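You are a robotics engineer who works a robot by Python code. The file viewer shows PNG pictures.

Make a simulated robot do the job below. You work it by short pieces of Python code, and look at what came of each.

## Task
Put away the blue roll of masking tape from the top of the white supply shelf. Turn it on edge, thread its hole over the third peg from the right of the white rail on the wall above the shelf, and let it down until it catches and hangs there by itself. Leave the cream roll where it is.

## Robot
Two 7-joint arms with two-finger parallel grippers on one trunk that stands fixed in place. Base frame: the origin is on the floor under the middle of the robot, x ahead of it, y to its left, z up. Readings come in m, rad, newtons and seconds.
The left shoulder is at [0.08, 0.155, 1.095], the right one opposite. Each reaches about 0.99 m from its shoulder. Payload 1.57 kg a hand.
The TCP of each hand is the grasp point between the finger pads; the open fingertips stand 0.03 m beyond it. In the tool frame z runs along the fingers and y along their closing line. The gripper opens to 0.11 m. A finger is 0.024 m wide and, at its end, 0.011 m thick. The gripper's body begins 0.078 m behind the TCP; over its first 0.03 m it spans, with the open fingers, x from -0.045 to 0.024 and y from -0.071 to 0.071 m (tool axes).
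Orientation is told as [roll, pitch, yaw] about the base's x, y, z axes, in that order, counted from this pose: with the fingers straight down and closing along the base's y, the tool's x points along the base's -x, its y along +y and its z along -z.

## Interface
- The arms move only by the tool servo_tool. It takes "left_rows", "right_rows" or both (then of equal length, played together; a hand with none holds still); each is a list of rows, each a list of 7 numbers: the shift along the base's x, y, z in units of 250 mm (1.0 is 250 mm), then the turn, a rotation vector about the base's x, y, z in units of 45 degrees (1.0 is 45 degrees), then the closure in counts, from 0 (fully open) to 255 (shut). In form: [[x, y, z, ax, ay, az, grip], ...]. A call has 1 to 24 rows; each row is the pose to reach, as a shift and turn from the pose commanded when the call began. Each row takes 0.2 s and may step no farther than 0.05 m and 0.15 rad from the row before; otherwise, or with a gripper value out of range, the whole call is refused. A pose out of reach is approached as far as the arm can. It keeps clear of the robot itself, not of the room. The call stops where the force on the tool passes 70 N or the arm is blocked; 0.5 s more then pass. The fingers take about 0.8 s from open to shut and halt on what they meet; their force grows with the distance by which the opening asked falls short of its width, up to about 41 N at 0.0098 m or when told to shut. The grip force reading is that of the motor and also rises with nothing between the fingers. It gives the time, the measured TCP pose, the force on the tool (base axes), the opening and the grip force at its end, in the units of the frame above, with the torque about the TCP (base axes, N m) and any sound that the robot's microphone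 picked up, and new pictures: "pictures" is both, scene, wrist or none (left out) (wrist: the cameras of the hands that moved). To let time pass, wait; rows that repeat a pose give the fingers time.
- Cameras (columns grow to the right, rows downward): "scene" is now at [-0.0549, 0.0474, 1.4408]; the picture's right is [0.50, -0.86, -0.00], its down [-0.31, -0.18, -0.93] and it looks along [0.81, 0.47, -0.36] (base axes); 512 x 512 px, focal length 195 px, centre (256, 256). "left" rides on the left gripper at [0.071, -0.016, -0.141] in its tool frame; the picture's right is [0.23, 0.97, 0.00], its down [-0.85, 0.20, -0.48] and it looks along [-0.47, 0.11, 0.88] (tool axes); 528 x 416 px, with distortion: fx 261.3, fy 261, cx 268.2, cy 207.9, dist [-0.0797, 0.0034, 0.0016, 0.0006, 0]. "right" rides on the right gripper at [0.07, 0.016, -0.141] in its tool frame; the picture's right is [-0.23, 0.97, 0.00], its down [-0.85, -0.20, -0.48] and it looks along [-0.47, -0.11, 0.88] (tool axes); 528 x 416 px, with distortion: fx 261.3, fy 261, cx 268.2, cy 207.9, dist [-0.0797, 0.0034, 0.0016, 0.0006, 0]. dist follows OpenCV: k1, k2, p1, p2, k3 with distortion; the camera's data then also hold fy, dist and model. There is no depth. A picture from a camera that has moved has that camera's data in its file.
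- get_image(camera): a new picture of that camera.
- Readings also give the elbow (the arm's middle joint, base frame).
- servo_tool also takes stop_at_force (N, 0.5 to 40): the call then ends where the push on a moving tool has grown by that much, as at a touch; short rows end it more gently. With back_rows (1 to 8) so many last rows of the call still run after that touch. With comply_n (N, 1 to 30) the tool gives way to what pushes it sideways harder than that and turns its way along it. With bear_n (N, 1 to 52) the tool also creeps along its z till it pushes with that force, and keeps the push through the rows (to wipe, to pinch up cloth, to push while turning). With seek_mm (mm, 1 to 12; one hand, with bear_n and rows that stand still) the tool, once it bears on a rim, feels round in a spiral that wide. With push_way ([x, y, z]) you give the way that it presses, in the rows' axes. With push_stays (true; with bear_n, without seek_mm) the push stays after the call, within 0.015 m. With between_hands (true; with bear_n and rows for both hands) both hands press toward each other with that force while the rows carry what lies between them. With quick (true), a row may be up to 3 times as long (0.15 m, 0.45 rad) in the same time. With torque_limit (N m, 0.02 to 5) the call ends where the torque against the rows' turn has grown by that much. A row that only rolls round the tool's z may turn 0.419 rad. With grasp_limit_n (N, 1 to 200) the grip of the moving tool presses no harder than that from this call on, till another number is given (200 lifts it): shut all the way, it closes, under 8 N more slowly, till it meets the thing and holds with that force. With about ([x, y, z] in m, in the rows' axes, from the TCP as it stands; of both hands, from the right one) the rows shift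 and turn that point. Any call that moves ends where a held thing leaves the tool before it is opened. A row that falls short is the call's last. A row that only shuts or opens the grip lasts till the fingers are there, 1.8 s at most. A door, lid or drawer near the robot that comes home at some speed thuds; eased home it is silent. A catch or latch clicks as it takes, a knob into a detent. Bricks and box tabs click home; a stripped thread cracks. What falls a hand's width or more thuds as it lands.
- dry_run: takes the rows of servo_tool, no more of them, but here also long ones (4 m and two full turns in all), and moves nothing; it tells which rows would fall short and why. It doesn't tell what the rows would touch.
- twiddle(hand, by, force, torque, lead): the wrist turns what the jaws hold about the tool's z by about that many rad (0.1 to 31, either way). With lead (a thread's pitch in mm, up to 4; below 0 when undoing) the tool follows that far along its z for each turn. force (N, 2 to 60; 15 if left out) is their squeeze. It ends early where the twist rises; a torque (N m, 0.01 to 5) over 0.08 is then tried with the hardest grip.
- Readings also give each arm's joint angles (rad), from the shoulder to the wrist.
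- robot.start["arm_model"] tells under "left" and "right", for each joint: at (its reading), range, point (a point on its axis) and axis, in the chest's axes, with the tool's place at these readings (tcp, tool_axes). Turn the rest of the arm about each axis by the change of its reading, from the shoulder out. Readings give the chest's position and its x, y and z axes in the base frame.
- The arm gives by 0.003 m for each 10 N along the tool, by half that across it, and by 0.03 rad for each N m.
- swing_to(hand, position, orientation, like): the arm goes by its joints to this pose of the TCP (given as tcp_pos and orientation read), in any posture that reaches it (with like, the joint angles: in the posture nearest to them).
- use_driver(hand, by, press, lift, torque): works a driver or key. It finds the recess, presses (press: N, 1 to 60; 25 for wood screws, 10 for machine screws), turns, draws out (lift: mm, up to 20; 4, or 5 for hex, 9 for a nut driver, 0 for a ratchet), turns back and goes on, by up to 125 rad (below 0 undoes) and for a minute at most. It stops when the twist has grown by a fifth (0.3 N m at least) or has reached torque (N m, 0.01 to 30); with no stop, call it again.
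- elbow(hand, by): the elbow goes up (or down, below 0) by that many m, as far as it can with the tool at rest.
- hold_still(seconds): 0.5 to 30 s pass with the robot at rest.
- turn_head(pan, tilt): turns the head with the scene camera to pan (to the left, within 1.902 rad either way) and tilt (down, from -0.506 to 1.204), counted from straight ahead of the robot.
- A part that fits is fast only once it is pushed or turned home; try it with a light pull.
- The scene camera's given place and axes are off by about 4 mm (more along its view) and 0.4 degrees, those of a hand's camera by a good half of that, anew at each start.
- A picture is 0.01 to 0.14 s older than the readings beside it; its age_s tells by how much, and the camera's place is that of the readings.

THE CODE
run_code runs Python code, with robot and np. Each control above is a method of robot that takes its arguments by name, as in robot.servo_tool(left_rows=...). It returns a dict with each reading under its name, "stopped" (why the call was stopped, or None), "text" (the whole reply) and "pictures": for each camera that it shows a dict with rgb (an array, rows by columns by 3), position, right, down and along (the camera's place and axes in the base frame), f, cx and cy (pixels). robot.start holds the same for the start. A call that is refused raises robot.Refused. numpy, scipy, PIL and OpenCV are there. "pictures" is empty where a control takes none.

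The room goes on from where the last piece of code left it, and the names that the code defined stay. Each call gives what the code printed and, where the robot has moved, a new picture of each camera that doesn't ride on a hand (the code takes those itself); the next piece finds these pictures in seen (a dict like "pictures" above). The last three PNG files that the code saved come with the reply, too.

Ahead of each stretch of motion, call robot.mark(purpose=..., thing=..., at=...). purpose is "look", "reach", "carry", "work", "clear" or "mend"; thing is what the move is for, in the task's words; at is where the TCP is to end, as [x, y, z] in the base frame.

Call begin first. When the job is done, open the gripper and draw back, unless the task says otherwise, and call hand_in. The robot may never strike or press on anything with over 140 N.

Request:
begin()

```text
The code runs in /workdir/runs/start0.
clock: 0.0
left_tcp_pos: [0.495, 0.1559, 1.3394]
left_orientation: [0.001, 0.001, 0.001]
left_contact_force: [0.2, -1.2, -0.6]
left_torque: [-0.05, 0.0, 0.02]
left_width: 0.1098
left_gripper_force: 0.1
left_joint angles: [-0.188, 0.112, -0.002, 1.285, -0.161, 1.772, 0.157]
left_elbow: [0.1628, 0.1994, 1.4782]
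right_tcp_pos: [0.4946, -0.1552, 1.3403]
right_orientation: [0.001, 0.002, 0.001]
right_contact_force: [0.7, 0.2, -0.1]
right_torque: [0.03, 0.01, 0.0]
right_width: 0.1098
right_gripper_force: 0.1
right_joint angles: [-0.182, 0.112, 0.007, 1.285, -0.162, 1.772, 0.159]
right_elbow: [0.1609, -0.2019, 1.4797]
chest position: [0.083, -0.0005, 1.0933]
chest axes: [[1.0, 0.0, -0.0026], [0.0, 1.0, 0.0], [0.0026, 0.0, 1.0]]
head pan, tilt: [0.527, 0.365]
at 0 s; pictures: scene
```

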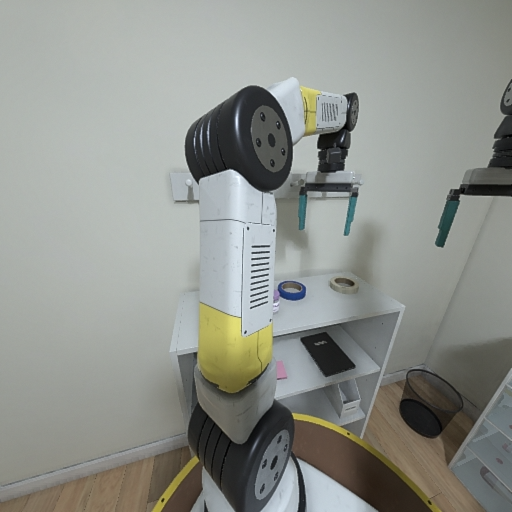

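```python
from PIL import Image
import cv2, json
print(robot.start.keys())
print(robot.start['arm_model'])
def save(p,name,scale=1,box=None):
    im=Image.fromarray(p['rgb'])
    if box: im=im.crop(box)
    im=im.resize((int(im.width*scale),int(im.height*scale)),Image.LANCZOS); im.save(name)
P={}
for c in ['scene','left','right']:
    r=robot.get_image(camera=c)
    p=r['pictures'][c]; P[c]=p
    print(c,{k:v for k,v in p.items() if k!='rgb'})
    save(p,c+'.png',2)
```

```text
dict_keys(['stopped', 'text', 'clock', 'left_tcp_pos', 'left_orientation', 'left_contact_force', 'left_torque', 'left_width', 'left_gripper_force', 'left_joint angles', 'left_elbow', 'right_tcp_pos', 'right_orientation', 'right_contact_force', 'right_torque', 'right_width', 'right_gripper_force', 'right_joint angles', 'right_elbow', 'chest position', 'chest axes', 'head pan, tilt', 'pictures', 'arm_model'])
{'left': {'at': [-0.18867, 0.1124, -0.00105, 1.28439, -0.16057, 1.77081, 0.15743], 'range': [[-2.25147, 2.25147], [-1.46608, 2.05949], [-2.56563, 2.56563], [0.03491, 2.56563], [-2.86234, 2.86234], [-2.00713, 2.00713], [-3.00197, 3.00197]], 'point': [[-0.0025, 0.1311, -0.1478], [-0.0028, 0.155, 0.0003], [0.0098, 0.1712, 0.1162], [0.077, 0.2012, 0.3835], [0.178, 0.1913, 0.4433], [0.4067, 0.155, 0.4912], [0.407, 0.155, 0.4212]], 'axis': [[-0.0026, 0.1593, 0.9872], [0.188, 0.9697, -0.156], [-0.1076, -0.1375, -0.9846], [0.1869, 0.9699, -0.1559], [-0.9671, 0.1537, -0.2027], [0.1569, 0.9876, 0.0007], [-0.0041, 0.0, 1.0]], 'slides': [False, False, False, False, False, False, False], 'tcp': [0.4077, 0.155, 0.2482], 'tool_axes': [[-1.0, 0.0001, -0.0041], [0.0001, 1.0, 0.0], [0.0041, 0.0, -1.0]]}, 'right': {'at': [-0.18117, 0.1124, 0.0075, 1.28439, -0.16162, 1.77099, 0.15848], 'range': [[-2.25147, 2.25147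], [-1.46608, 2.05949], [-2.56563, 2.56563], [0.03491, 2.56563], [-2.86234, 2.86234], [-2.00713, 2.00713], [-3.00197, 3.00197]], 'point': [[-0.0025, -0.1311, -0.1478], [-0.0028, -0.155, 0.0003], [0.0098, -0.1713, 0.1162], [0.0771, -0.2015, 0.3834], [0.178, -0.1916, 0.4432], [0.4067, -0.155, 0.4912], [0.407, -0.155, 0.4212]], 'axis': [[0.0026, 0.1593, -0.9872], [-0.1805, 0.9711, 0.1562], [0.1078, -0.1384, 0.9845], [-0.1879, 0.9696, 0.1568], [0.9669, 0.1546, 0.2028], [-0.1577, 0.9875, -0.0007], [0.0041, 0.0, -1.0]], 'slides': [False, False, False, False, False, False, False], 'tcp': [0.4077, -0.1551, 0.2482], 'tool_axes': [[-1.0, 0.0001, -0.0041], [0.0001, 1.0, 0.0], [0.0041, 0.0, -1.0]]}}
scene {'position': array([-0.0549,  0.0474,  1.4408]), 'right': array([ 0.5029, -0.8643, -0.0013]), 'down': array([-0.3111, -0.1796, -0.9332]), 'along': array([ 0.8064,  0.4698, -0.3592]), 'f': 195.3, 'cx': 256.0, 'cy': 256.0, 'age_s': 0.026}
left {'position': array([0.4238, 0.1379, 1.4805]), 'right': array([-2.278e-01,  9.738e-01,  8.000e-04]), 'down': array([0.8557, 0.1998, 0.4773]), 'along': array([ 0.4646,  0.1094, -0.8788]), 'f': 261.3, 'cx': 268.2, 'cy': 207.9, 'fy': 261.0, 'dist': array([-0.0797,  0.0034,  0.0016,  0.0006,  0.    ]), 'model': 'radial', 'age_s': 0.043}
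right {'position': array([ 0.4245, -0.1398,  1.4818]), 'right': array([ 2.281e-01,  9.736e-01, -6.000e-04]), 'down': array([ 0.8554, -0.2002,  0.4778]), 'along': array([ 0.4651, -0.1095, -0.8785]), 'f': 261.3, 'cx': 268.2, 'cy': 207.9, 'fy': 261.0, 'dist': array([-0.0797,  0.0034,  0.0016,  0.0006,  0.    ]), 'model': 'radial', 'age_s': 0.041}
at 0 s; pictures: scene.png, left.png, right.png
```

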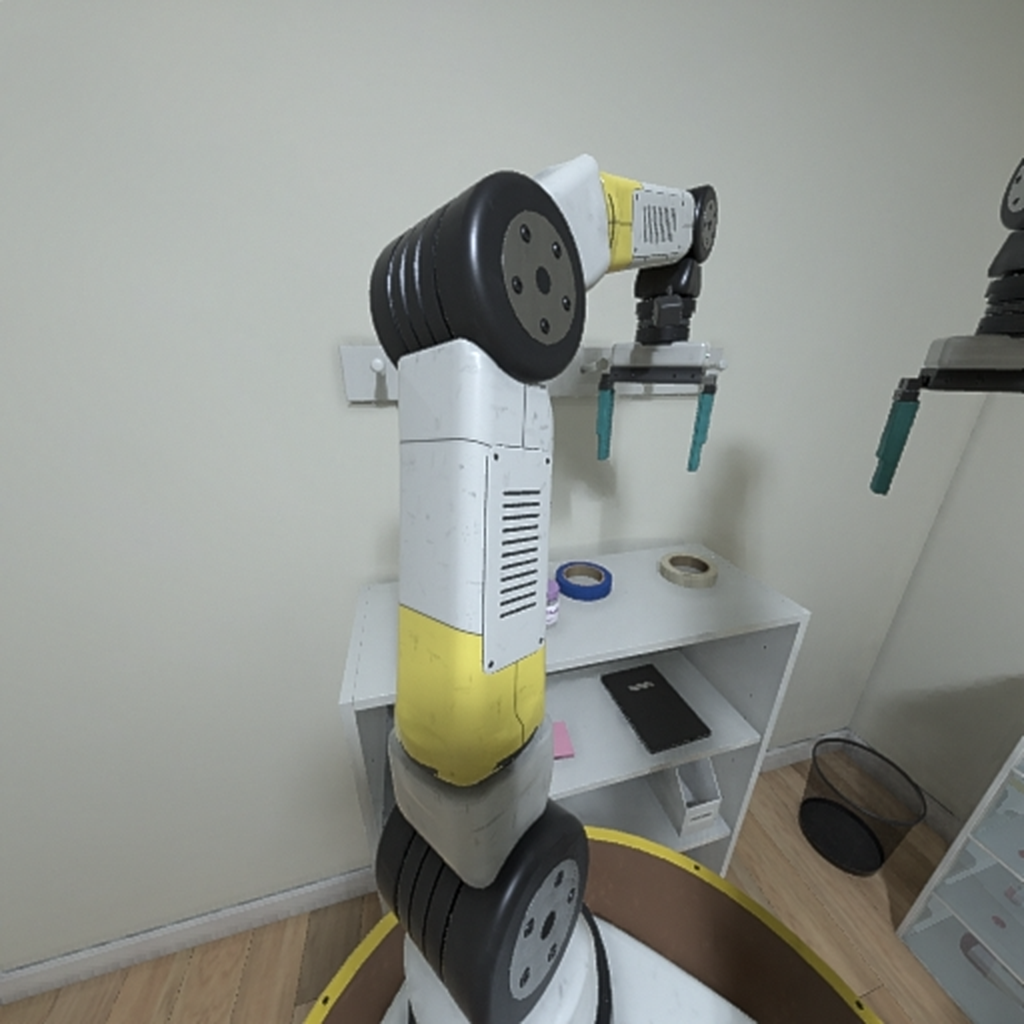

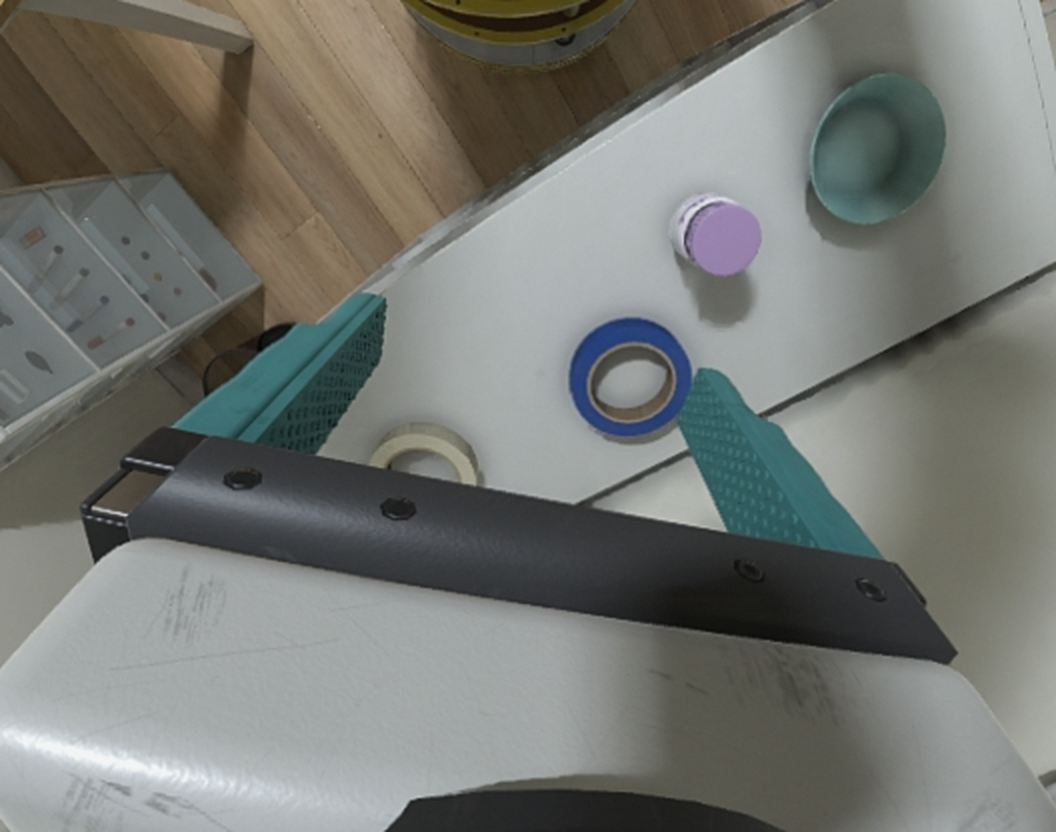

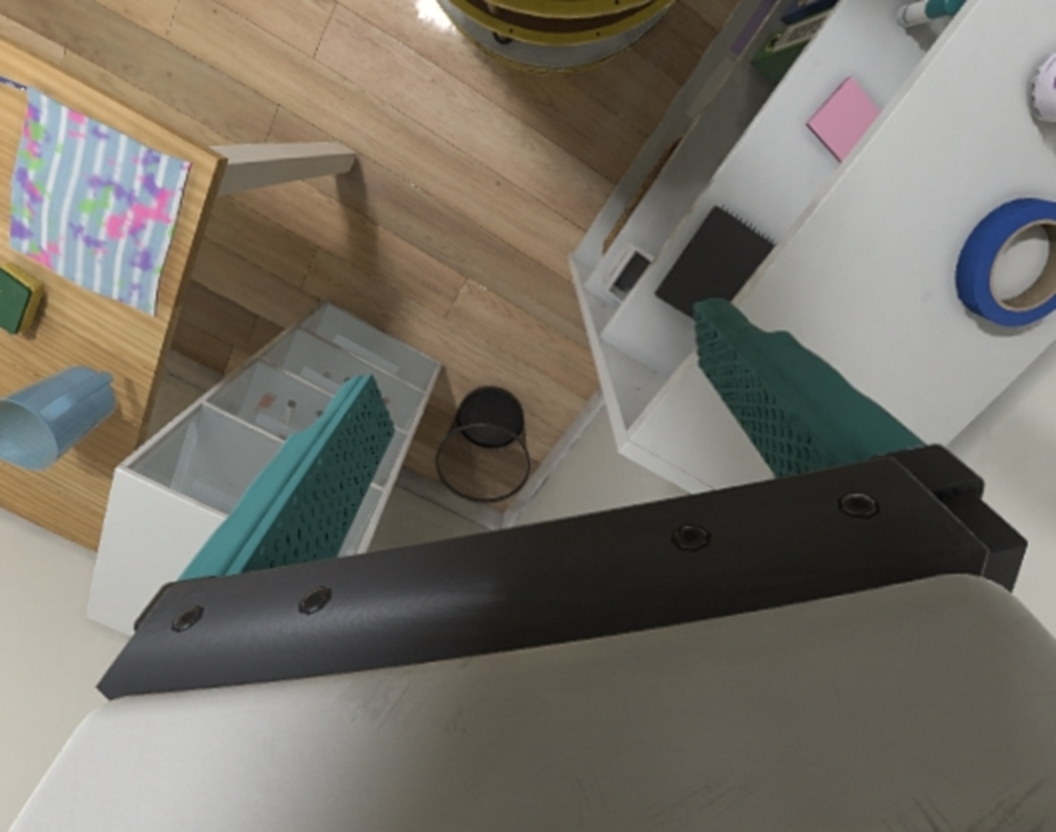

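```python
def ray(p,u,v):
    if 'dist' in p:
        K=np.array([[p['f'],0,p['cx']],[0,p['fy'],p['cy']],[0,0,1]])
        x,y=cv2.undistortPointsIter(np.array([[[u,v]]],float),K,np.array(p['dist']),None,None,(3,100,1e-9))[0,0]
    else:
        x,y=(u-p['cx'])/p['f'],(v-p['cy'])/p['f']
    d=np.array(p['along'])+x*np.array(p['right'])+y*np.array(p['down'])
    return np.array(p['position']),d/np.linalg.norm(d)
def proj(p,X):
    X=np.atleast_2d(X)-np.array(p['position'])
    c=np.stack([X@p['right'],X@p['down'],X@p['along']],1)
    if 'dist' in p:
        K=np.array([[p['f'],0,p['cx']],[0,p['fy'],p['cy']],[0,0,1]])
        return cv2.projectPoints(c,np.zeros(3),np.zeros(3),K,np.array(p['dist']))[0][:,0]
    return c[:,:2]/c[:,2:]*p['f']+[p['cx'],p['cy']]
def tri(*rs):
    A=np.zeros((3,3));b=np.zeros(3)
    for o,d in rs:
        M=np.eye(3)-np.outer(d,d);A+=M;b+=M@o
    X=np.linalg.solve(A,b)
    return X,[np.linalg.norm(np.cross(X-o,d)) for o,d in rs]
def onz(p,u,v,z):
    o,d=ray(p,u,v);return o+d*(z-o[2])/d[2]
np.set_printoptions(precision=4,suppress=True)
print(tri(ray(P['scene'],292,287),ray(P['left'],316,191)))
print(tri(ray(P['scene'],405,306),ray(P['right'],311,226)))
save(P['scene'],'a.png',5,(160,140,380,250))
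save(P['scene'],'b.png',6,(255,250,420,350))
save(P['left'],'c.png',8,(265,140,365,240))
```

```text
(array([0.5972, 0.2657, 1.0515]), [np.float64(0.0018784164726500178), np.float64(0.0018784164726500694)])
(array([ 0.7348, -0.1199,  1.0149]), [np.float64(0.00022438796833760394), np.float64(0.00022438796833760725)])
at 0 s; pictures: a.png, b.png, c.png
```

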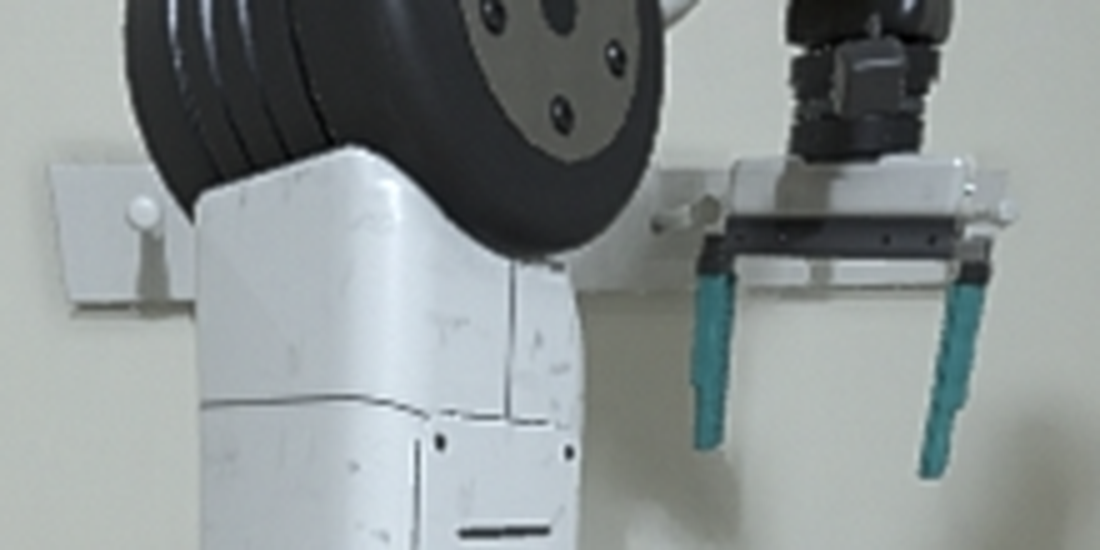

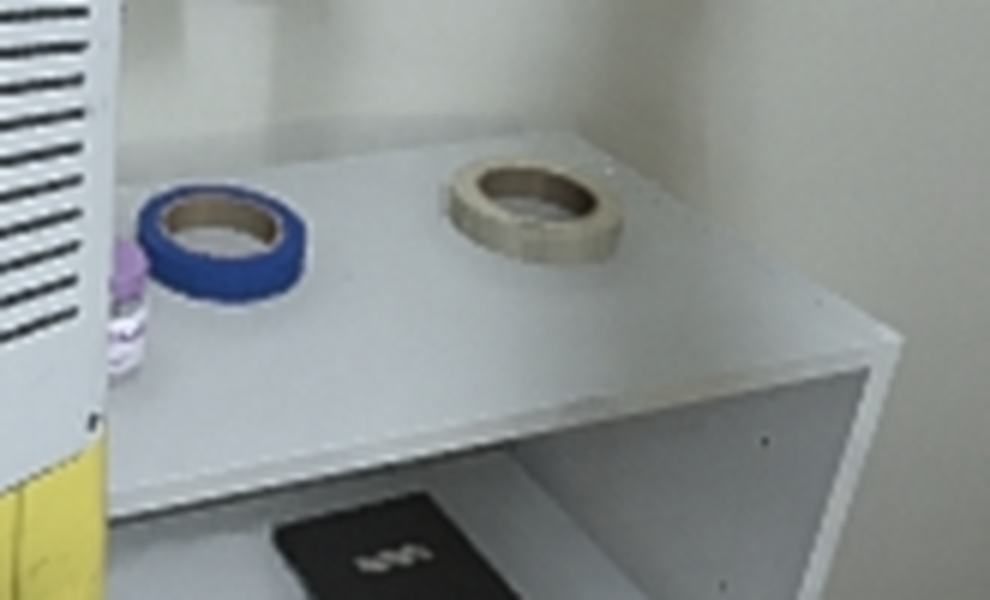

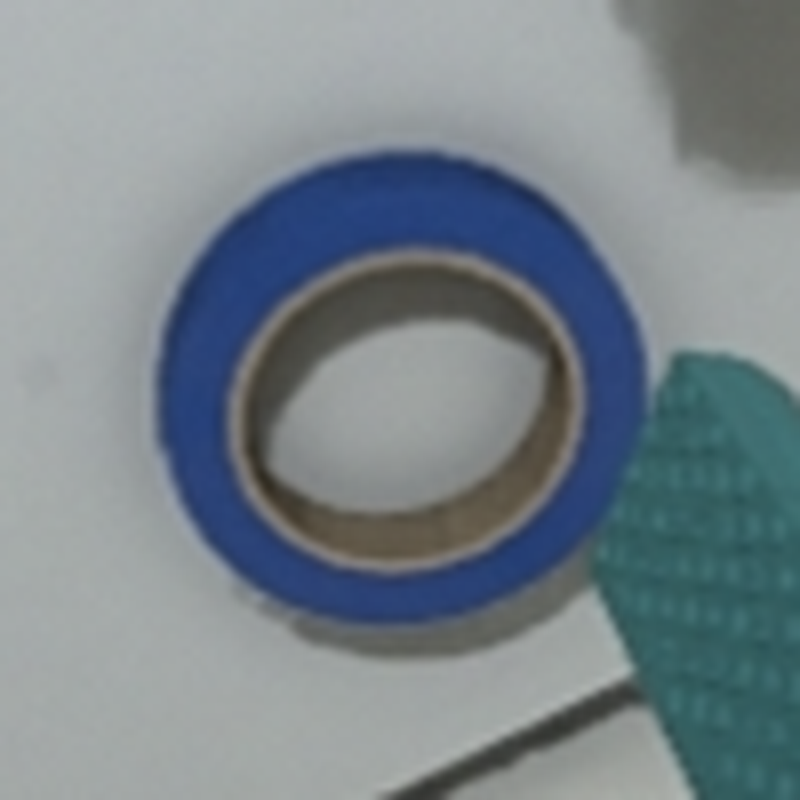

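```python
def avg(c,n=6):
    ps=[robot.get_image(camera=c)['pictures'][c] for _ in range(n)]
    p=dict(ps[-1]);p['rgb']=np.mean([q['rgb'].astype(float) for q in ps],0).round().astype(np.uint8);return p
P0={c:avg(c) for c in ['scene','left','right']}
save(P0['right'],'c.png',8,(460,85,528,175))
save(P0['scene'],'b.png',16,(270,272,315,308))
save(P0['scene'],'a.png',10,(275,160,375,215))
for z in [1.015,1.025]:
    print(z)
    print('left back edge',[onz(P['left'],u/2,v/2,z) for u,v in [(580,502),(760,412),(1054,264)]])
    print('left front edge',[onz(P['left'],u/2,v/2,z) for u,v in [(390,290),(600,146),(835,2)]])
    print('scene corners',[onz(P['scene'],u,v,z) for u,v in [(405,306),(350,272),(170,351),(179,293)]])
    print('right front',[onz(P['right'],u/2,v/2,z) for u,v in [(622,452),(780,250),(965,2)]])
for z in [1.04,1.05]:
    print([onz(P['left'],265+u/8-.5,140+v/8-.5,z) for u,v in [(228,430),(586,390),(415,248),(395,575),(158,430),(649,390),(390,627)]])
```

```text
1.015
left back edge [array([0.7655, 0.2682, 1.015 ]), array([0.6133, 0.4178, 1.015 ]), array([0.3952, 0.6396, 1.015 ])]
left front edge [array([0.5735, 0.0371, 1.015 ]), array([0.4165, 0.1892, 1.015 ]), array([0.271, 0.334, 1.015])]
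scene corners [array([ 0.7343, -0.12  ,  1.015 ]), array([0.9435, 0.0856, 1.015 ]), array([0.1723, 0.4472, 1.015 ]), array([0.3818, 0.6649, 1.015 ])]
right front [array([ 0.7348, -0.1197,  1.015 ]), array([0.5574, 0.0506, 1.015 ]), array([0.3885, 0.211 , 1.015 ])]
1.025
left back edge [array([0.7582, 0.2654, 1.025 ]), array([0.6093, 0.4118, 1.025 ]), array([0.3959, 0.6288, 1.025 ])]
left front edge [array([0.5703, 0.0392, 1.025 ]), array([0.4166, 0.1881, 1.025 ]), array([0.2743, 0.3298, 1.025 ])]
scene corners [array([ 0.7158, -0.1161,  1.025 ]), array([0.92  , 0.0847, 1.025 ]), array([0.167 , 0.4379, 1.025 ]), array([0.3715, 0.6504, 1.025 ])]
right front [array([ 0.7281, -0.1201,  1.025 ]), array([0.5545, 0.0465, 1.025 ]), array([0.3893, 0.2035, 1.025 ])]
[array([0.6159, 0.2307, 1.04  ]), array([0.5869, 0.3088, 1.04  ]), array([0.5629, 0.2592, 1.04  ]), array([0.644 , 0.2806, 1.04  ]), array([0.6196, 0.2148, 1.04  ]), array([0.5835, 0.3232, 1.04  ]), array([0.6583, 0.284 , 1.04  ])]
[array([0.6115, 0.2286, 1.05  ]), array([0.5832, 0.3049, 1.05  ]), array([0.5597, 0.2565, 1.05  ]), array([0.639 , 0.2774, 1.05  ]), array([0.6152, 0.213 , 1.05  ]), array([0.5798, 0.319 , 1.05  ]), array([0.6529, 0.2806, 1.05  ])]
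at 0 s; pictures: c.png, b.png, a.png
```

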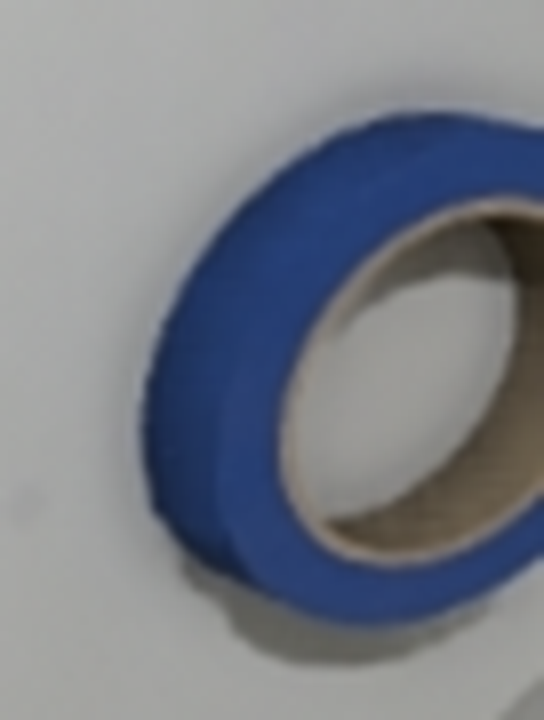

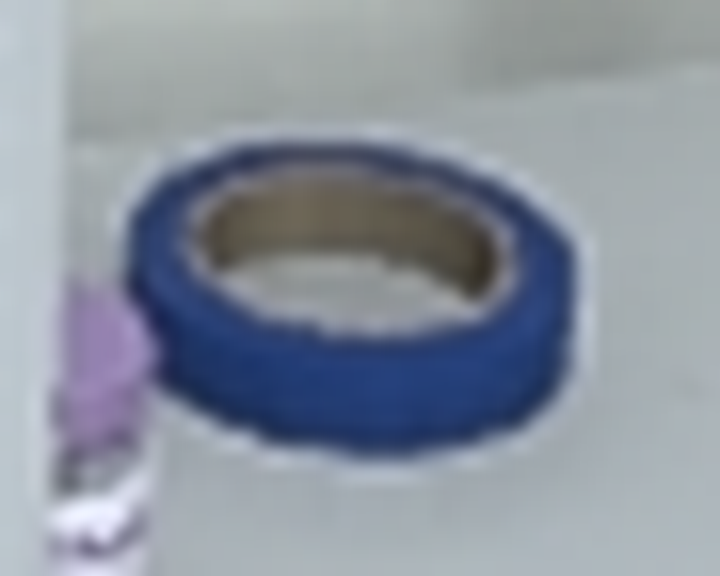

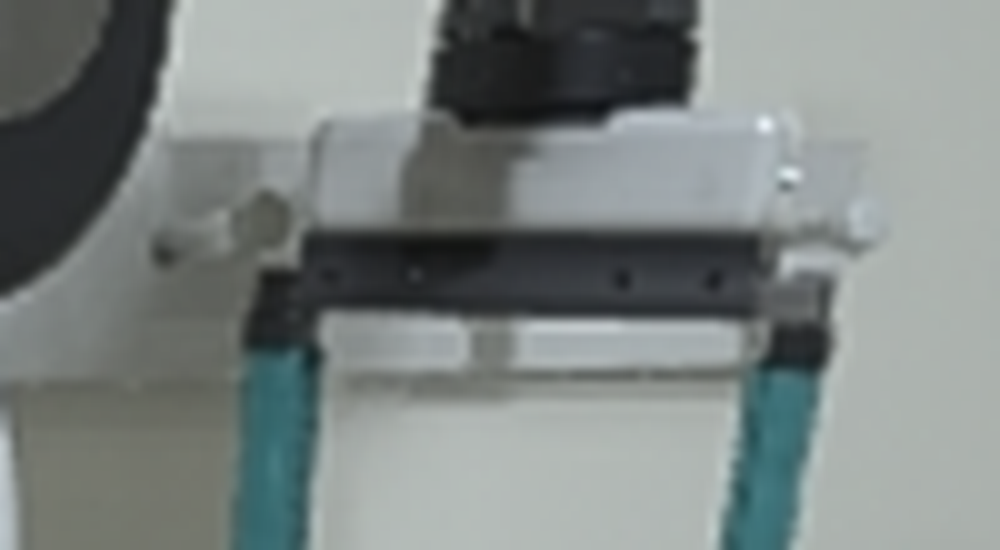

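```python
from scipy.optimize import least_squares
from scipy.spatial.transform import Rotation as Rot, Slerp
from scipy import ndimage as ndi
def blue_contours(p,box,s=6):
    im=np.array(Image.fromarray(p['rgb']).crop(box).resize(((box[2]-box[0])*s,(box[3]-box[1])*s),Image.BICUBIC)).astype(float)
    b=im[...,2]-im[...,0]
    m=(b>38).astype(np.uint8)
    cs,h=cv2.findContours(m,cv2.RETR_CCOMP,cv2.CHAIN_APPROX_NONE)
    cs=sorted(cs,key=lambda c:-len(c))
    return [ (c[:,0]+.5)/s-.5+np.array(box[:2]) for c in cs[:2]]
cl=blue_contours(P0['left'],(265,140,365,240)); csn=blue_contours(P0['scene'],(270,272,315,308))
print([len(c) for c in cl],[len(c) for c in csn])
inr=np.array([(500,193),(430,208),(360,255),(305,335),(279,430),(290,505),(340,555),(400,566),(470,546),(530,505)])/8-.5+[460,85]
def res(x):
    out=[]
    for p,c in [(P0['left'],cl[1][::15]),(P0['right'],inr)]:
        pts=np.array([onz(p,u,v,x[2]) for u,v in c])
        out+=list(np.linalg.norm(pts[:,:2]-x[:2],axis=1)-x[3])
    return out
s=least_squares(res,[.6,.27,1.04,.04]);print(s.x,np.std(s.fun))
c0=s.x
def res2(x):
    out=[]
    for u,v in cl[0][::15]:
        d=[np.linalg.norm(onz(P0['left'],u,v,z)[:2]-c0[:2]) for z in np.linspace(c0[2]-x[1],c0[2],6)]
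        out.append(min(d)-x[0])
    return out
s2=least_squares(res2,[.057,.024],loss='soft_l1',f_scale=.0005);print(s2.x,np.std(s2.fun))
n=np.array([1,1,0])/2**.5;t=np.array([1,-1,0])/2**.5;up=np.array([0,0,1.])
def W(X): return np.array([X@n,X@t,X[2]])
def B(a,b,c): return a*n+b*t+c*up
def onn(p,u,v,dn):
    o,d=ray(p,u,v);return o+d*(dn-o@n)/(d@n)
for dn in [.73,.66]:
    print(dn,[W(onn(P0['scene'],u,v,dn)) for u,v in [(291.5,184),(300.7,181.5),(360.5,182),(188,182),(170,173),(174,200),(361.5,174)]])
print('roll',W(c0[:3]))
print('bottle',tri(ray(P0['left'],362,119),ray(P0['scene'],273,293)), 'bowl',onz(P0['left'],439,74,1.06))
```

```text
[1629, 739] [519]
[0.6013 0.268  1.0474 0.042 ] 0.0014201590202652537
[ 0.0557 -0.1128] 0.01737937371900618
0.73 [array([0.73  , 0.2625, 1.4293]), array([0.73  , 0.3003, 1.4382]), array([0.73  , 0.5756, 1.4356]), array([ 0.73  , -0.1138,  1.4374]), array([ 0.73  , -0.1661,  1.4648]), array([ 0.73  , -0.166 ,  1.3804]), array([0.73  , 0.5735, 1.4666])]
0.66 [array([0.66  , 0.2306, 1.4304]), array([0.66  , 0.2648, 1.4384]), array([0.66  , 0.5139, 1.4361]), array([ 0.66  , -0.1099,  1.4377]), array([ 0.66  , -0.1571,  1.4625]), array([ 0.66  , -0.1571,  1.3862]), array([0.66  , 0.512 , 1.4641])]
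roll [0.6147 0.2356 1.0474]
bottle (array([0.4547, 0.2817, 1.0959]), [np.float64(0.0020843685228142906), np.float64(0.002084368522814479)]) bowl [0.3638 0.3879 1.06  ]
at 0 s; pictures: none, as the robot has not moved
```

```python
def blue_contours(p,box,s=6,th=28):
    im=np.array(Image.fromarray(p['rgb']).crop(box).resize(((box[2]-box[0])*s,(box[3]-box[1])*s),Image.BICUBIC)).astype(float)
    b=im[...,2]-im[...,1]
    m=(b>th).astype(np.uint8)
    cs,h=cv2.findContours(m,cv2.RETR_CCOMP,cv2.CHAIN_APPROX_NONE)
    cs=sorted(cs,key=lambda c:-len(c))
    return [ (c[:,0]+.5)/s-.5+np.array(box[:2]) for c in cs[:2]]
cl=blue_contours(P0['left'],(265,140,365,240))
s=least_squares(res,[.6,.27,1.04,.04]);print(s.x,np.std(s.fun),s.fun);c0=s.x
s2=least_squares(res2,[.057,.024],loss='soft_l1',f_scale=.0005);print(s2.x,np.std(s2.fun))
def circ(c,r,a=np.array([1.,0,0]),b=np.array([0,1.,0])):
    th=np.linspace(0,2*np.pi,73)[:,None];return np.array(c)+r*(np.cos(th)*a+np.sin(th)*b)
def overlay(p,name,curves,scale,box):
    im=np.array(Image.fromarray(p['rgb']).crop(box).resize((int((box[2]-box[0])*scale),int((box[3]-box[1])*scale)),Image.LANCZOS))
    for c in curves:
        uv=((proj(p,c)-box[:2]+.5)*scale).round().astype(np.int32)
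        cv2.polylines(im,[uv],False,(255,0,0),1,cv2.LINE_AA)
    Image.fromarray(im).save(name)
cv=[circ(c0[:3],c0[3]),circ(c0[:3],s2.x[0]),circ(c0[:3]-up*s2.x[1],s2.x[0]),circ(c0[:3]-up*s2.x[1],.038)]
overlay(P0['left'],'a.png',cv,8,(265,140,365,240));overlay(P0['right'],'b.png',cv,8,(460,85,528,175));overlay(P0['scene'],'c.png',cv,16,(270,272,315,308))
```

```text
[0.6013 0.268  1.0474 0.042 ] 0.0014109394806112502 [ 0.0006  0.0006  0.0005  0.0009  0.0009  0.0005  0.0006  0.0007  0.0005
  0.0007  0.0003  0.0004 -0.      0.0002  0.     -0.0001 -0.0002 -0.0002
 -0.0004 -0.0006 -0.001  -0.0006 -0.0008 -0.0013 -0.0009 -0.001  -0.0009
 -0.0013 -0.0011 -0.0011 -0.0013 -0.001  -0.0012 -0.001  -0.0007 -0.0011
 -0.0007 -0.0006 -0.0005 -0.0001  0.0001 -0.      0.      0.0003  0.0004
  0.0002  0.0003  0.0007  0.0007  0.0007 -0.0043 -0.003  -0.0013 -0.0008
  0.0007  0.0026  0.0038  0.0043  0.0039  0.003 ]
[0.0541 0.0294] 0.0007002542526501438
at 0 s; pictures: a.png, b.png, c.png
```

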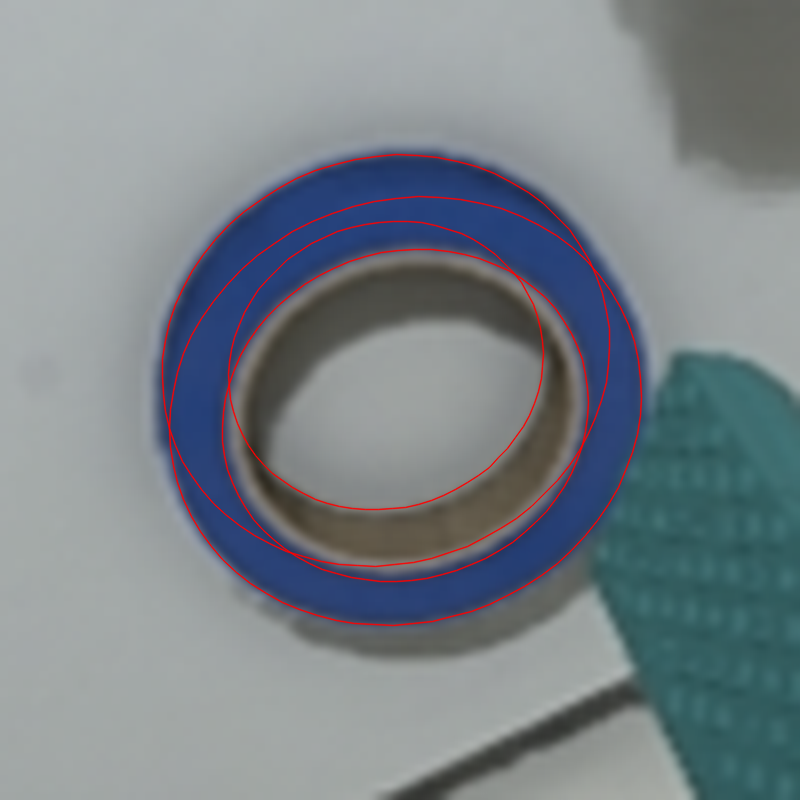

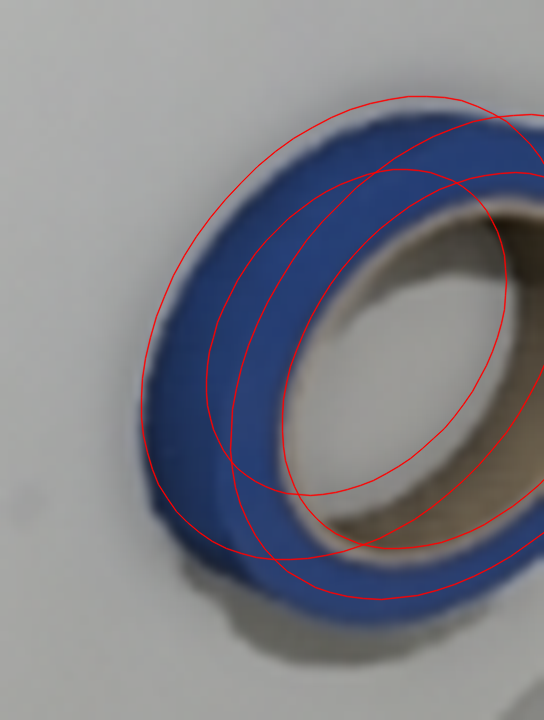

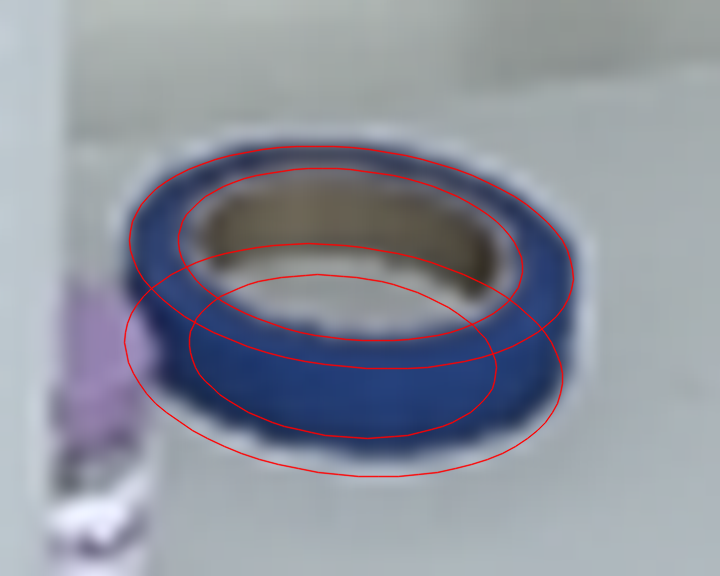

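```python
R0=np.diag([-1.,1,-1])
def Rof(rpy): return Rot.from_euler('xyz',rpy)
def bez(pts,s):
    pts=[np.array(p,float) for p in pts]
    while len(pts)>1: pts=[(1-s)*a+s*b for a,b in zip(pts,pts[1:])]
    return pts[0]
def ease(N): 
    u=np.arange(1,N+1)/N; return u*u*(3-2*u)
cmd={'p':np.array(robot.start['left_tcp_pos']),'R':Rof(robot.start['left_orientation'])}
def rows_of(poses):
    return [list((p-cmd['p'])/.25)+list((R*cmd['R'].inv()).as_rotvec()/(np.pi/4))+[float(g)] for p,R,g in poses]
def steps(poses):
    ps=[(cmd['p'],cmd['R'],0)]+list(poses)
    return max(np.linalg.norm(a[0]-b[0]) for a,b in zip(ps,ps[1:])),max((a[1]*b[1].inv()).magnitude() for a,b in zip(ps,ps[1:]))
def go(poses,**k):
    r=robot.servo_tool(left_rows=rows_of(poses),**k)
    if r['stopped'] is None: cmd['p'],cmd['R']=poses[-1][0],poses[-1][1]
    else: cmd['p'],cmd['R']=np.array(r['left_tcp_pos']),Rof(r['left_orientation'])
    print(r['text']);return r
Rg=Rof([0,0,np.pi/4]);Rh=Rof([0,-np.pi/2,np.pi/4])
print(Rh.as_matrix()@R0)
seq=[(B(.53,.265,1.17),Rof([0,0,.6]),150),(B(.61,.281,1.11),Rg,150),(B(.615,.281,1.056),Rg,150),(B(.59,.281,1.12),Rg,255),(B(.55,.29,1.27),Rof([0,-.8,np.pi/4]),255),(B(.56,.30,1.42),Rh,255),(B(.67,.30,1.43),Rh,255),(B(.67,.30,1.39),Rh,255)]
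print(robot.dry_run(left_rows=rows_of(seq))['text'])
```

```text
[[-0.     -0.7071  0.7071]
 [-0.      0.7071  0.7071]
 [-1.      0.     -0.    ]]
every row is in reach
at 0 s; pictures: scene
```

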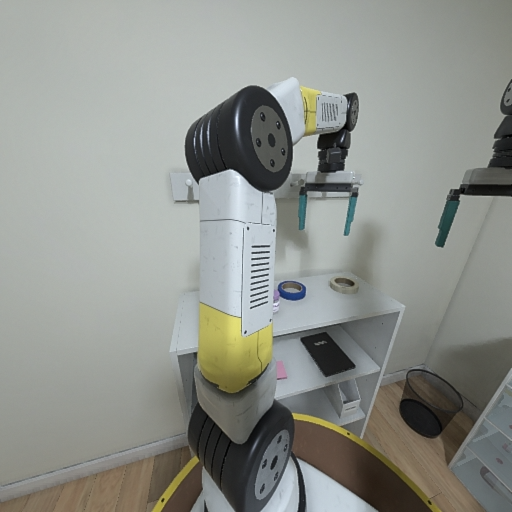

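```python
pre=B(.610,.281,1.105)
robot.mark(purpose='reach',thing='blue roll of masking tape',at=list(B(.615,.281,1.056)))
sl=Slerp([0,1],Rot.concatenate([cmd['R'],Rg]))
poses=[(bez([cmd['p'],B(.50,.265,1.17),pre],s),sl(s),145*s) for s in ease(12)]
print(steps(poses))
r1=go(poses,pictures='none')
P1={c:avg(c) for c in ['scene','left','right']}
save(P1['left'],'a.png',2);save(P1['right'],'b.png',2);save(P1['scene'],'c.png',5,(160,140,380,330))
```

```text
(np.float64(0.035648500322423365), 0.0971421138039696)
clock: 3.5
left_tcp_pos: [0.6286, 0.2333, 1.1065]
left_orientation: [-0.003, 0.001, 0.781]
left_contact_force: [-0.1, 0.0, -0.3]
left_torque: [0.03, 0.01, -0.02]
left_width: 0.0489
left_gripper_force: 0.1
left_joint angles: [-0.049, 0.449, -0.171, 1.443, -0.086, 1.237, 0.703]
left_elbow: [0.284, 0.2027, 1.4275]
right_tcp_pos: [0.4944, -0.1549, 1.3402]
right_orientation: [0.001, 0.002, 0.001]
right_contact_force: [1.1, 0.3, -0.3]
right_torque: [0.0, 0.03, -0.02]
right_width: 0.1098
right_gripper_force: 0.0
right_joint angles: [-0.182, 0.112, 0.009, 1.286, -0.162, 1.772, 0.159]
right_elbow: [0.1609, -0.2032, 1.4788]
left joints allow a turn about the tool's z of: [4.014, -3.142]
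chest position: [0.0834, -0.0004, 1.0932]
chest axes: [[1.0, 0.0, -0.003], [0.0, 1.0, -0.0001], [0.003, 0.0001, 1.0]]
head pan, tilt: [0.527, 0.365]
at 4 s; pictures: scene, a.png, b.png, c.png
```

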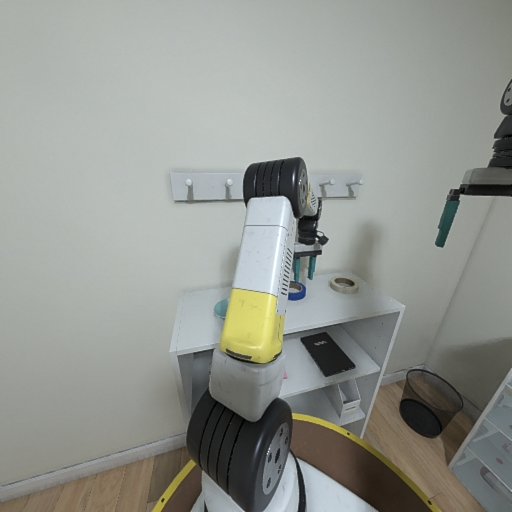

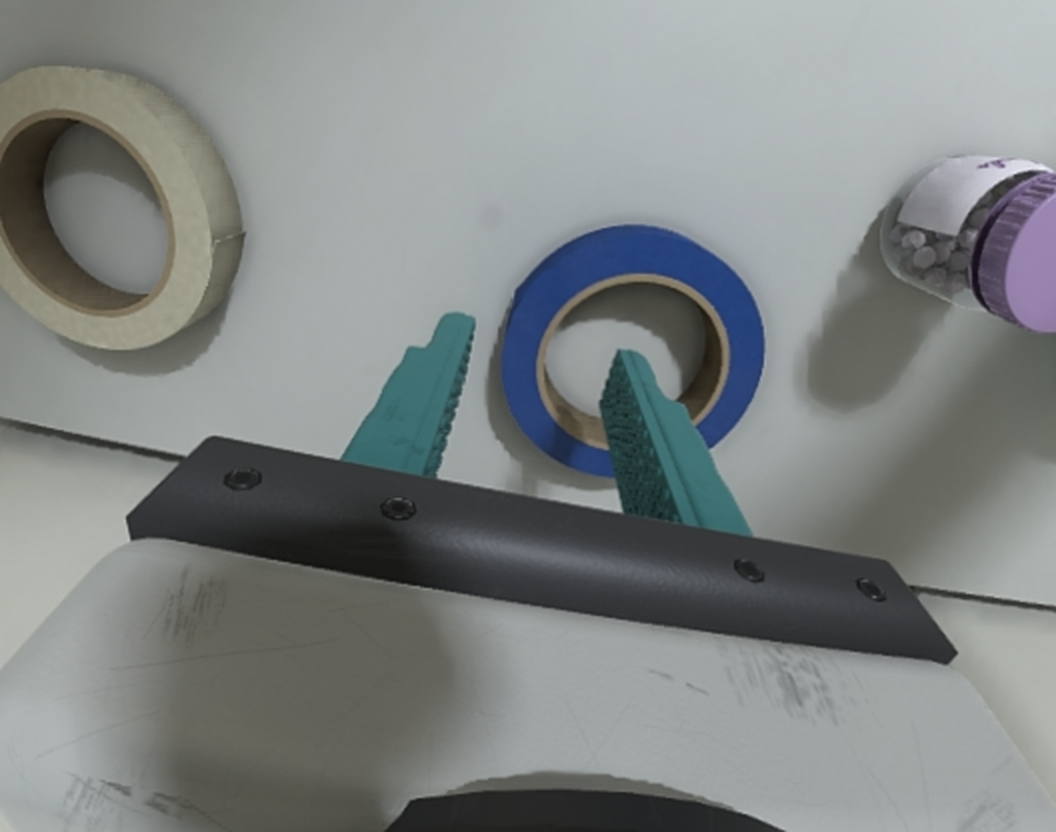

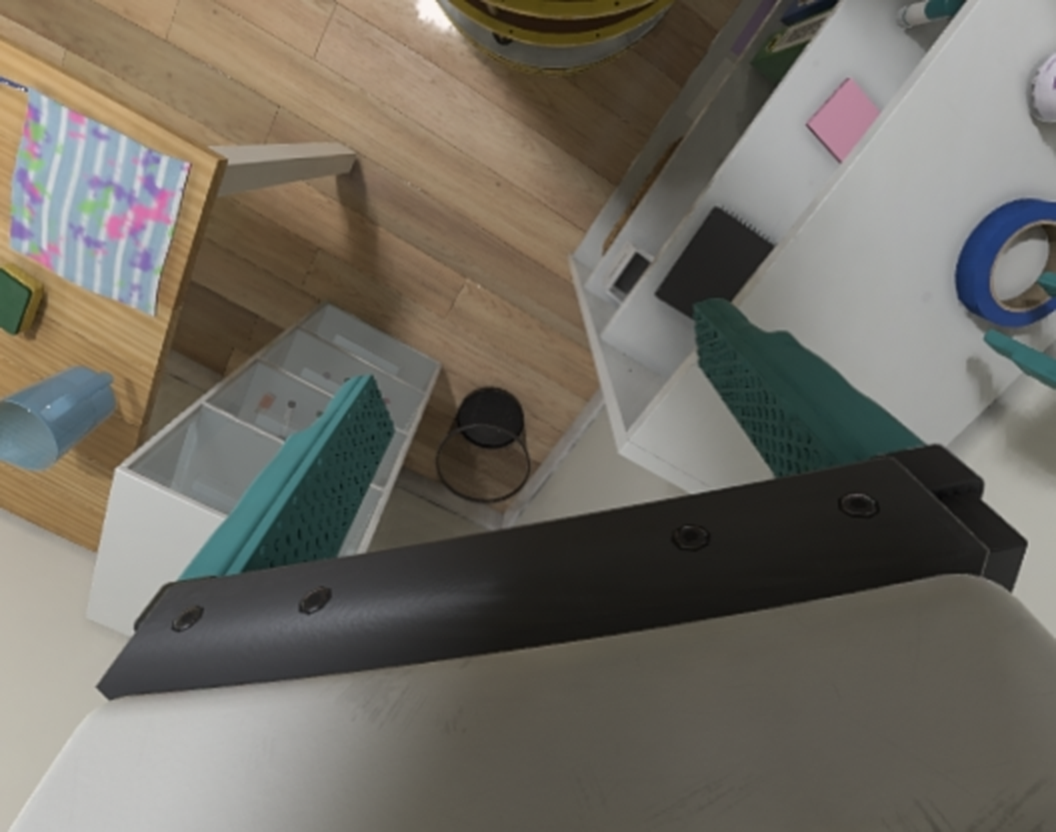

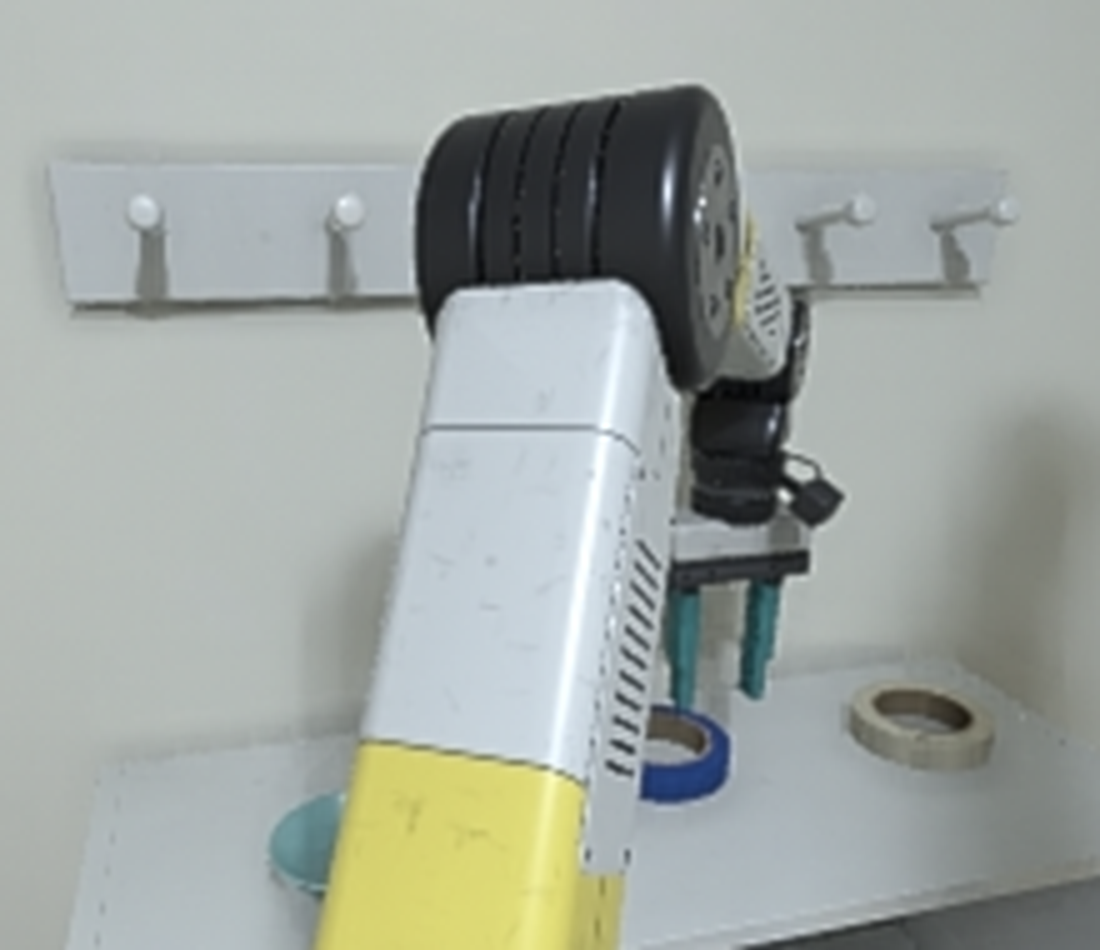

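```python
def ring_edges(p,c,rs,angs,a=np.array([1.,0,0]),b=np.array([0,1.,0]),rising=True):
    im=p['rgb'].astype(float); bl=im[...,2]-im[...,0]; out=[]
    for th in angs:
        rr=np.linspace(*rs,80); X=c+rr[:,None]*(np.cos(th)*a+np.sin(th)*b); uv=proj(p,X)
        val=ndi.map_coordinates(bl,[uv[:,1],uv[:,0]],order=1); g=np.gradient(ndi.gaussian_filter1d(val,3))
        out.append(uv[np.argmax(g if rising else -g)])
    return np.array(out)
angs=np.radians(np.arange(95,350,10))
ei=ring_edges(P1['left'],c0[:3],(.035,.048),angs,n,-t)
eo=ring_edges(P1['left'],c0[:3],(.049,.063),np.radians(list(range(280,350,10))+list(range(60,130,10))),n,-t,False)
eb=ring_edges(P1['left'],c0[:3]-.024*up,(.049,.063),np.radians(np.arange(170,240,10)),n,-t,False)
e0=ring_edges(P0['left'],c0[:3],(.035,.048),np.radians(np.arange(0,360,10)))
def fitc(p,e,z):
    pts=np.array([onz(p,u,v,z) for u,v in e])[:,:2]
    s=least_squares(lambda x:np.linalg.norm(pts-x[:2],axis=1)-x[2],[.6,.27,.04]);return W(np.r_[s.x[:2],z]),s.x[2],np.std(s.fun)
for z in [1.04,1.045,1.05,1.055]:
    a=fitc(P1['left'],ei,z);print(a,fitc(P0['left'],e0,z))
    cc=B(*a[0]);print('  Ro',np.mean([np.linalg.norm(onz(P1['left'],u,v,z)-cc) for u,v in eo]),'Rb',[np.mean([np.linalg.norm((onz(P1['left'],u,v,z-h)-cc)[:2]) for u,v in eb]).round(4) for h in (.02,.024,.028)])
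    print('  back edge',[W(onz(P1['left'],u/2,v/2,z-.024)) for u,v in [(2,417),(182,457),(912,586),(1054,606)]])
# fingertip check
def toolpts(r,pts):
    R=Rof(r['left_orientation']).as_matrix()@R0;return np.array(r['left_tcp_pos'])+np.array(pts)@R.T
w=r1['left_width']/2
cv=[toolpts(r1,[[.012,s*w,-.03],[.012,s*w,.03],[-.012,s*w,.03],[-.012,s*w,-.03]]) for s in (1,-1)]
overlay(P1['left'],'a.png',cv+[circ(c0[:3],.041)],4,(160,100,400,280))
```

```text
(array([0.6187, 0.2351, 1.04  ]), np.float64(0.04184255920762522), np.float64(6.104507489324316e-05)) (array([0.6175, 0.2355, 1.04  ]), np.float64(0.04174339426728437), np.float64(0.00027672440368939664))
  Ro 0.056748781574685 Rb [np.float64(0.0575), np.float64(0.0569), np.float64(0.0564)]
  back edge [array([0.7298, 0.5608, 1.016 ]), array([0.7314, 0.4527, 1.016 ]), array([0.7314, 0.0019, 1.016 ]), array([ 0.7309, -0.1257,  1.016 ])]
(array([0.6168, 0.2366, 1.045 ]), np.float64(0.04083624465317243), np.float64(5.9576939373920854e-05)) (array([0.615 , 0.2351, 1.045 ]), np.float64(0.04126957594424593), np.float64(0.0002735833775408109))
  Ro 0.05538397201215039 Rb [np.float64(0.056), np.float64(0.0555), np.float64(0.055)]
  back edge [array([0.7257, 0.5551, 1.021 ]), array([0.7272, 0.4493, 1.021 ]), array([0.7273, 0.0082, 1.021 ]), array([ 0.7268, -0.1166,  1.021 ])]
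(array([0.6149, 0.238 , 1.05  ]), np.float64(0.039829930096246045), np.float64(5.810880385460645e-05)) (array([0.6125, 0.2347, 1.05  ]), np.float64(0.04079575762116203), np.float64(0.0002704423513922346))
  Ro 0.05401916245225732 Rb [np.float64(0.0546), np.float64(0.054), np.float64(0.0535)]
  back edge [array([0.7216, 0.5493, 1.026 ]), array([0.7231, 0.4458, 1.026 ]), array([0.7232, 0.0145, 1.026 ]), array([ 0.7227, -0.1076,  1.026 ])]
(array([0.6131, 0.2394, 1.055 ]), np.float64(0.03882361554057494), np.float64(5.6640668335287835e-05)) (array([0.61  , 0.2344, 1.055 ]), np.float64(0.040321939298225126), np.float64(0.00026730132524366946))
  Ro 0.05265435288954567 Rb [np.float64(0.0531), np.float64(0.0526), np.float64(0.0521)]
  back edge [array([0.7175, 0.5436, 1.031 ]), array([0.719 , 0.4424, 1.031 ]), array([0.7191, 0.0208, 1.031 ]), array([ 0.7186, -0.0985,  1.031 ])]
at 4 s; pictures: a.png
```

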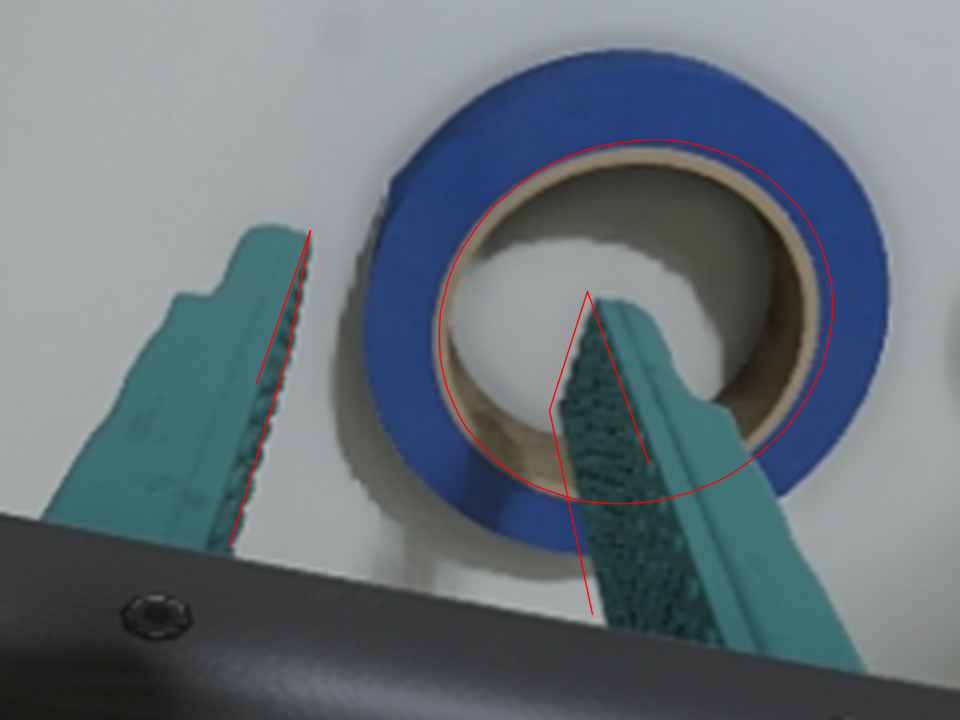

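```python
gp=B(.618,.283,1.0515)
robot.mark(purpose='reach',thing='blue roll of masking tape',at=list(gp))
poses=[(bez([cmd['p'],B(.618,.283,1.085),gp],s),Rg,145) for s in ease(5)]+[(gp,Rg,255)]
r2=go(poses,pictures='none',grasp_limit_n=25)
P2={c:avg(c,4) for c in ['left']}
save(P2['left'],'a.png',2)
```

```text
clock: 6.5
left_tcp_pos: [0.6358, 0.2355, 1.0537]
left_orientation: [0.0, 0.003, 0.781]
left_contact_force: [-0.7, 1.0, -0.7]
left_torque: [-0.01, -0.01, 0.0]
left_width: 0.0168
left_gripper_force: 24.7
left_joint angles: [-0.033, 0.506, -0.173, 1.504, -0.082, 1.117, 0.696]
left_elbow: [0.3056, 0.2072, 1.4159]
right_tcp_pos: [0.4945, -0.1548, 1.3402]
right_orientation: [0.001, 0.002, 0.001]
right_contact_force: [0.0, -0.6, 0.5]
right_torque: [-0.01, 0.01, 0.02]
right_width: 0.1098
right_gripper_force: 0.1
right_joint angles: [-0.182, 0.11, 0.009, 1.286, -0.162, 1.772, 0.159]
right_elbow: [0.1609, -0.2032, 1.4788]
left joints allow a turn about the tool's z of: [4.363, -3.142]
chest position: [0.0835, -0.0003, 1.0932]
chest axes: [[1.0, 0.0, -0.0031], [0.0, 1.0, -0.0002], [0.0031, 0.0002, 1.0]]
head pan, tilt: [0.527, 0.365]
at 7 s; pictures: scene, a.png
```

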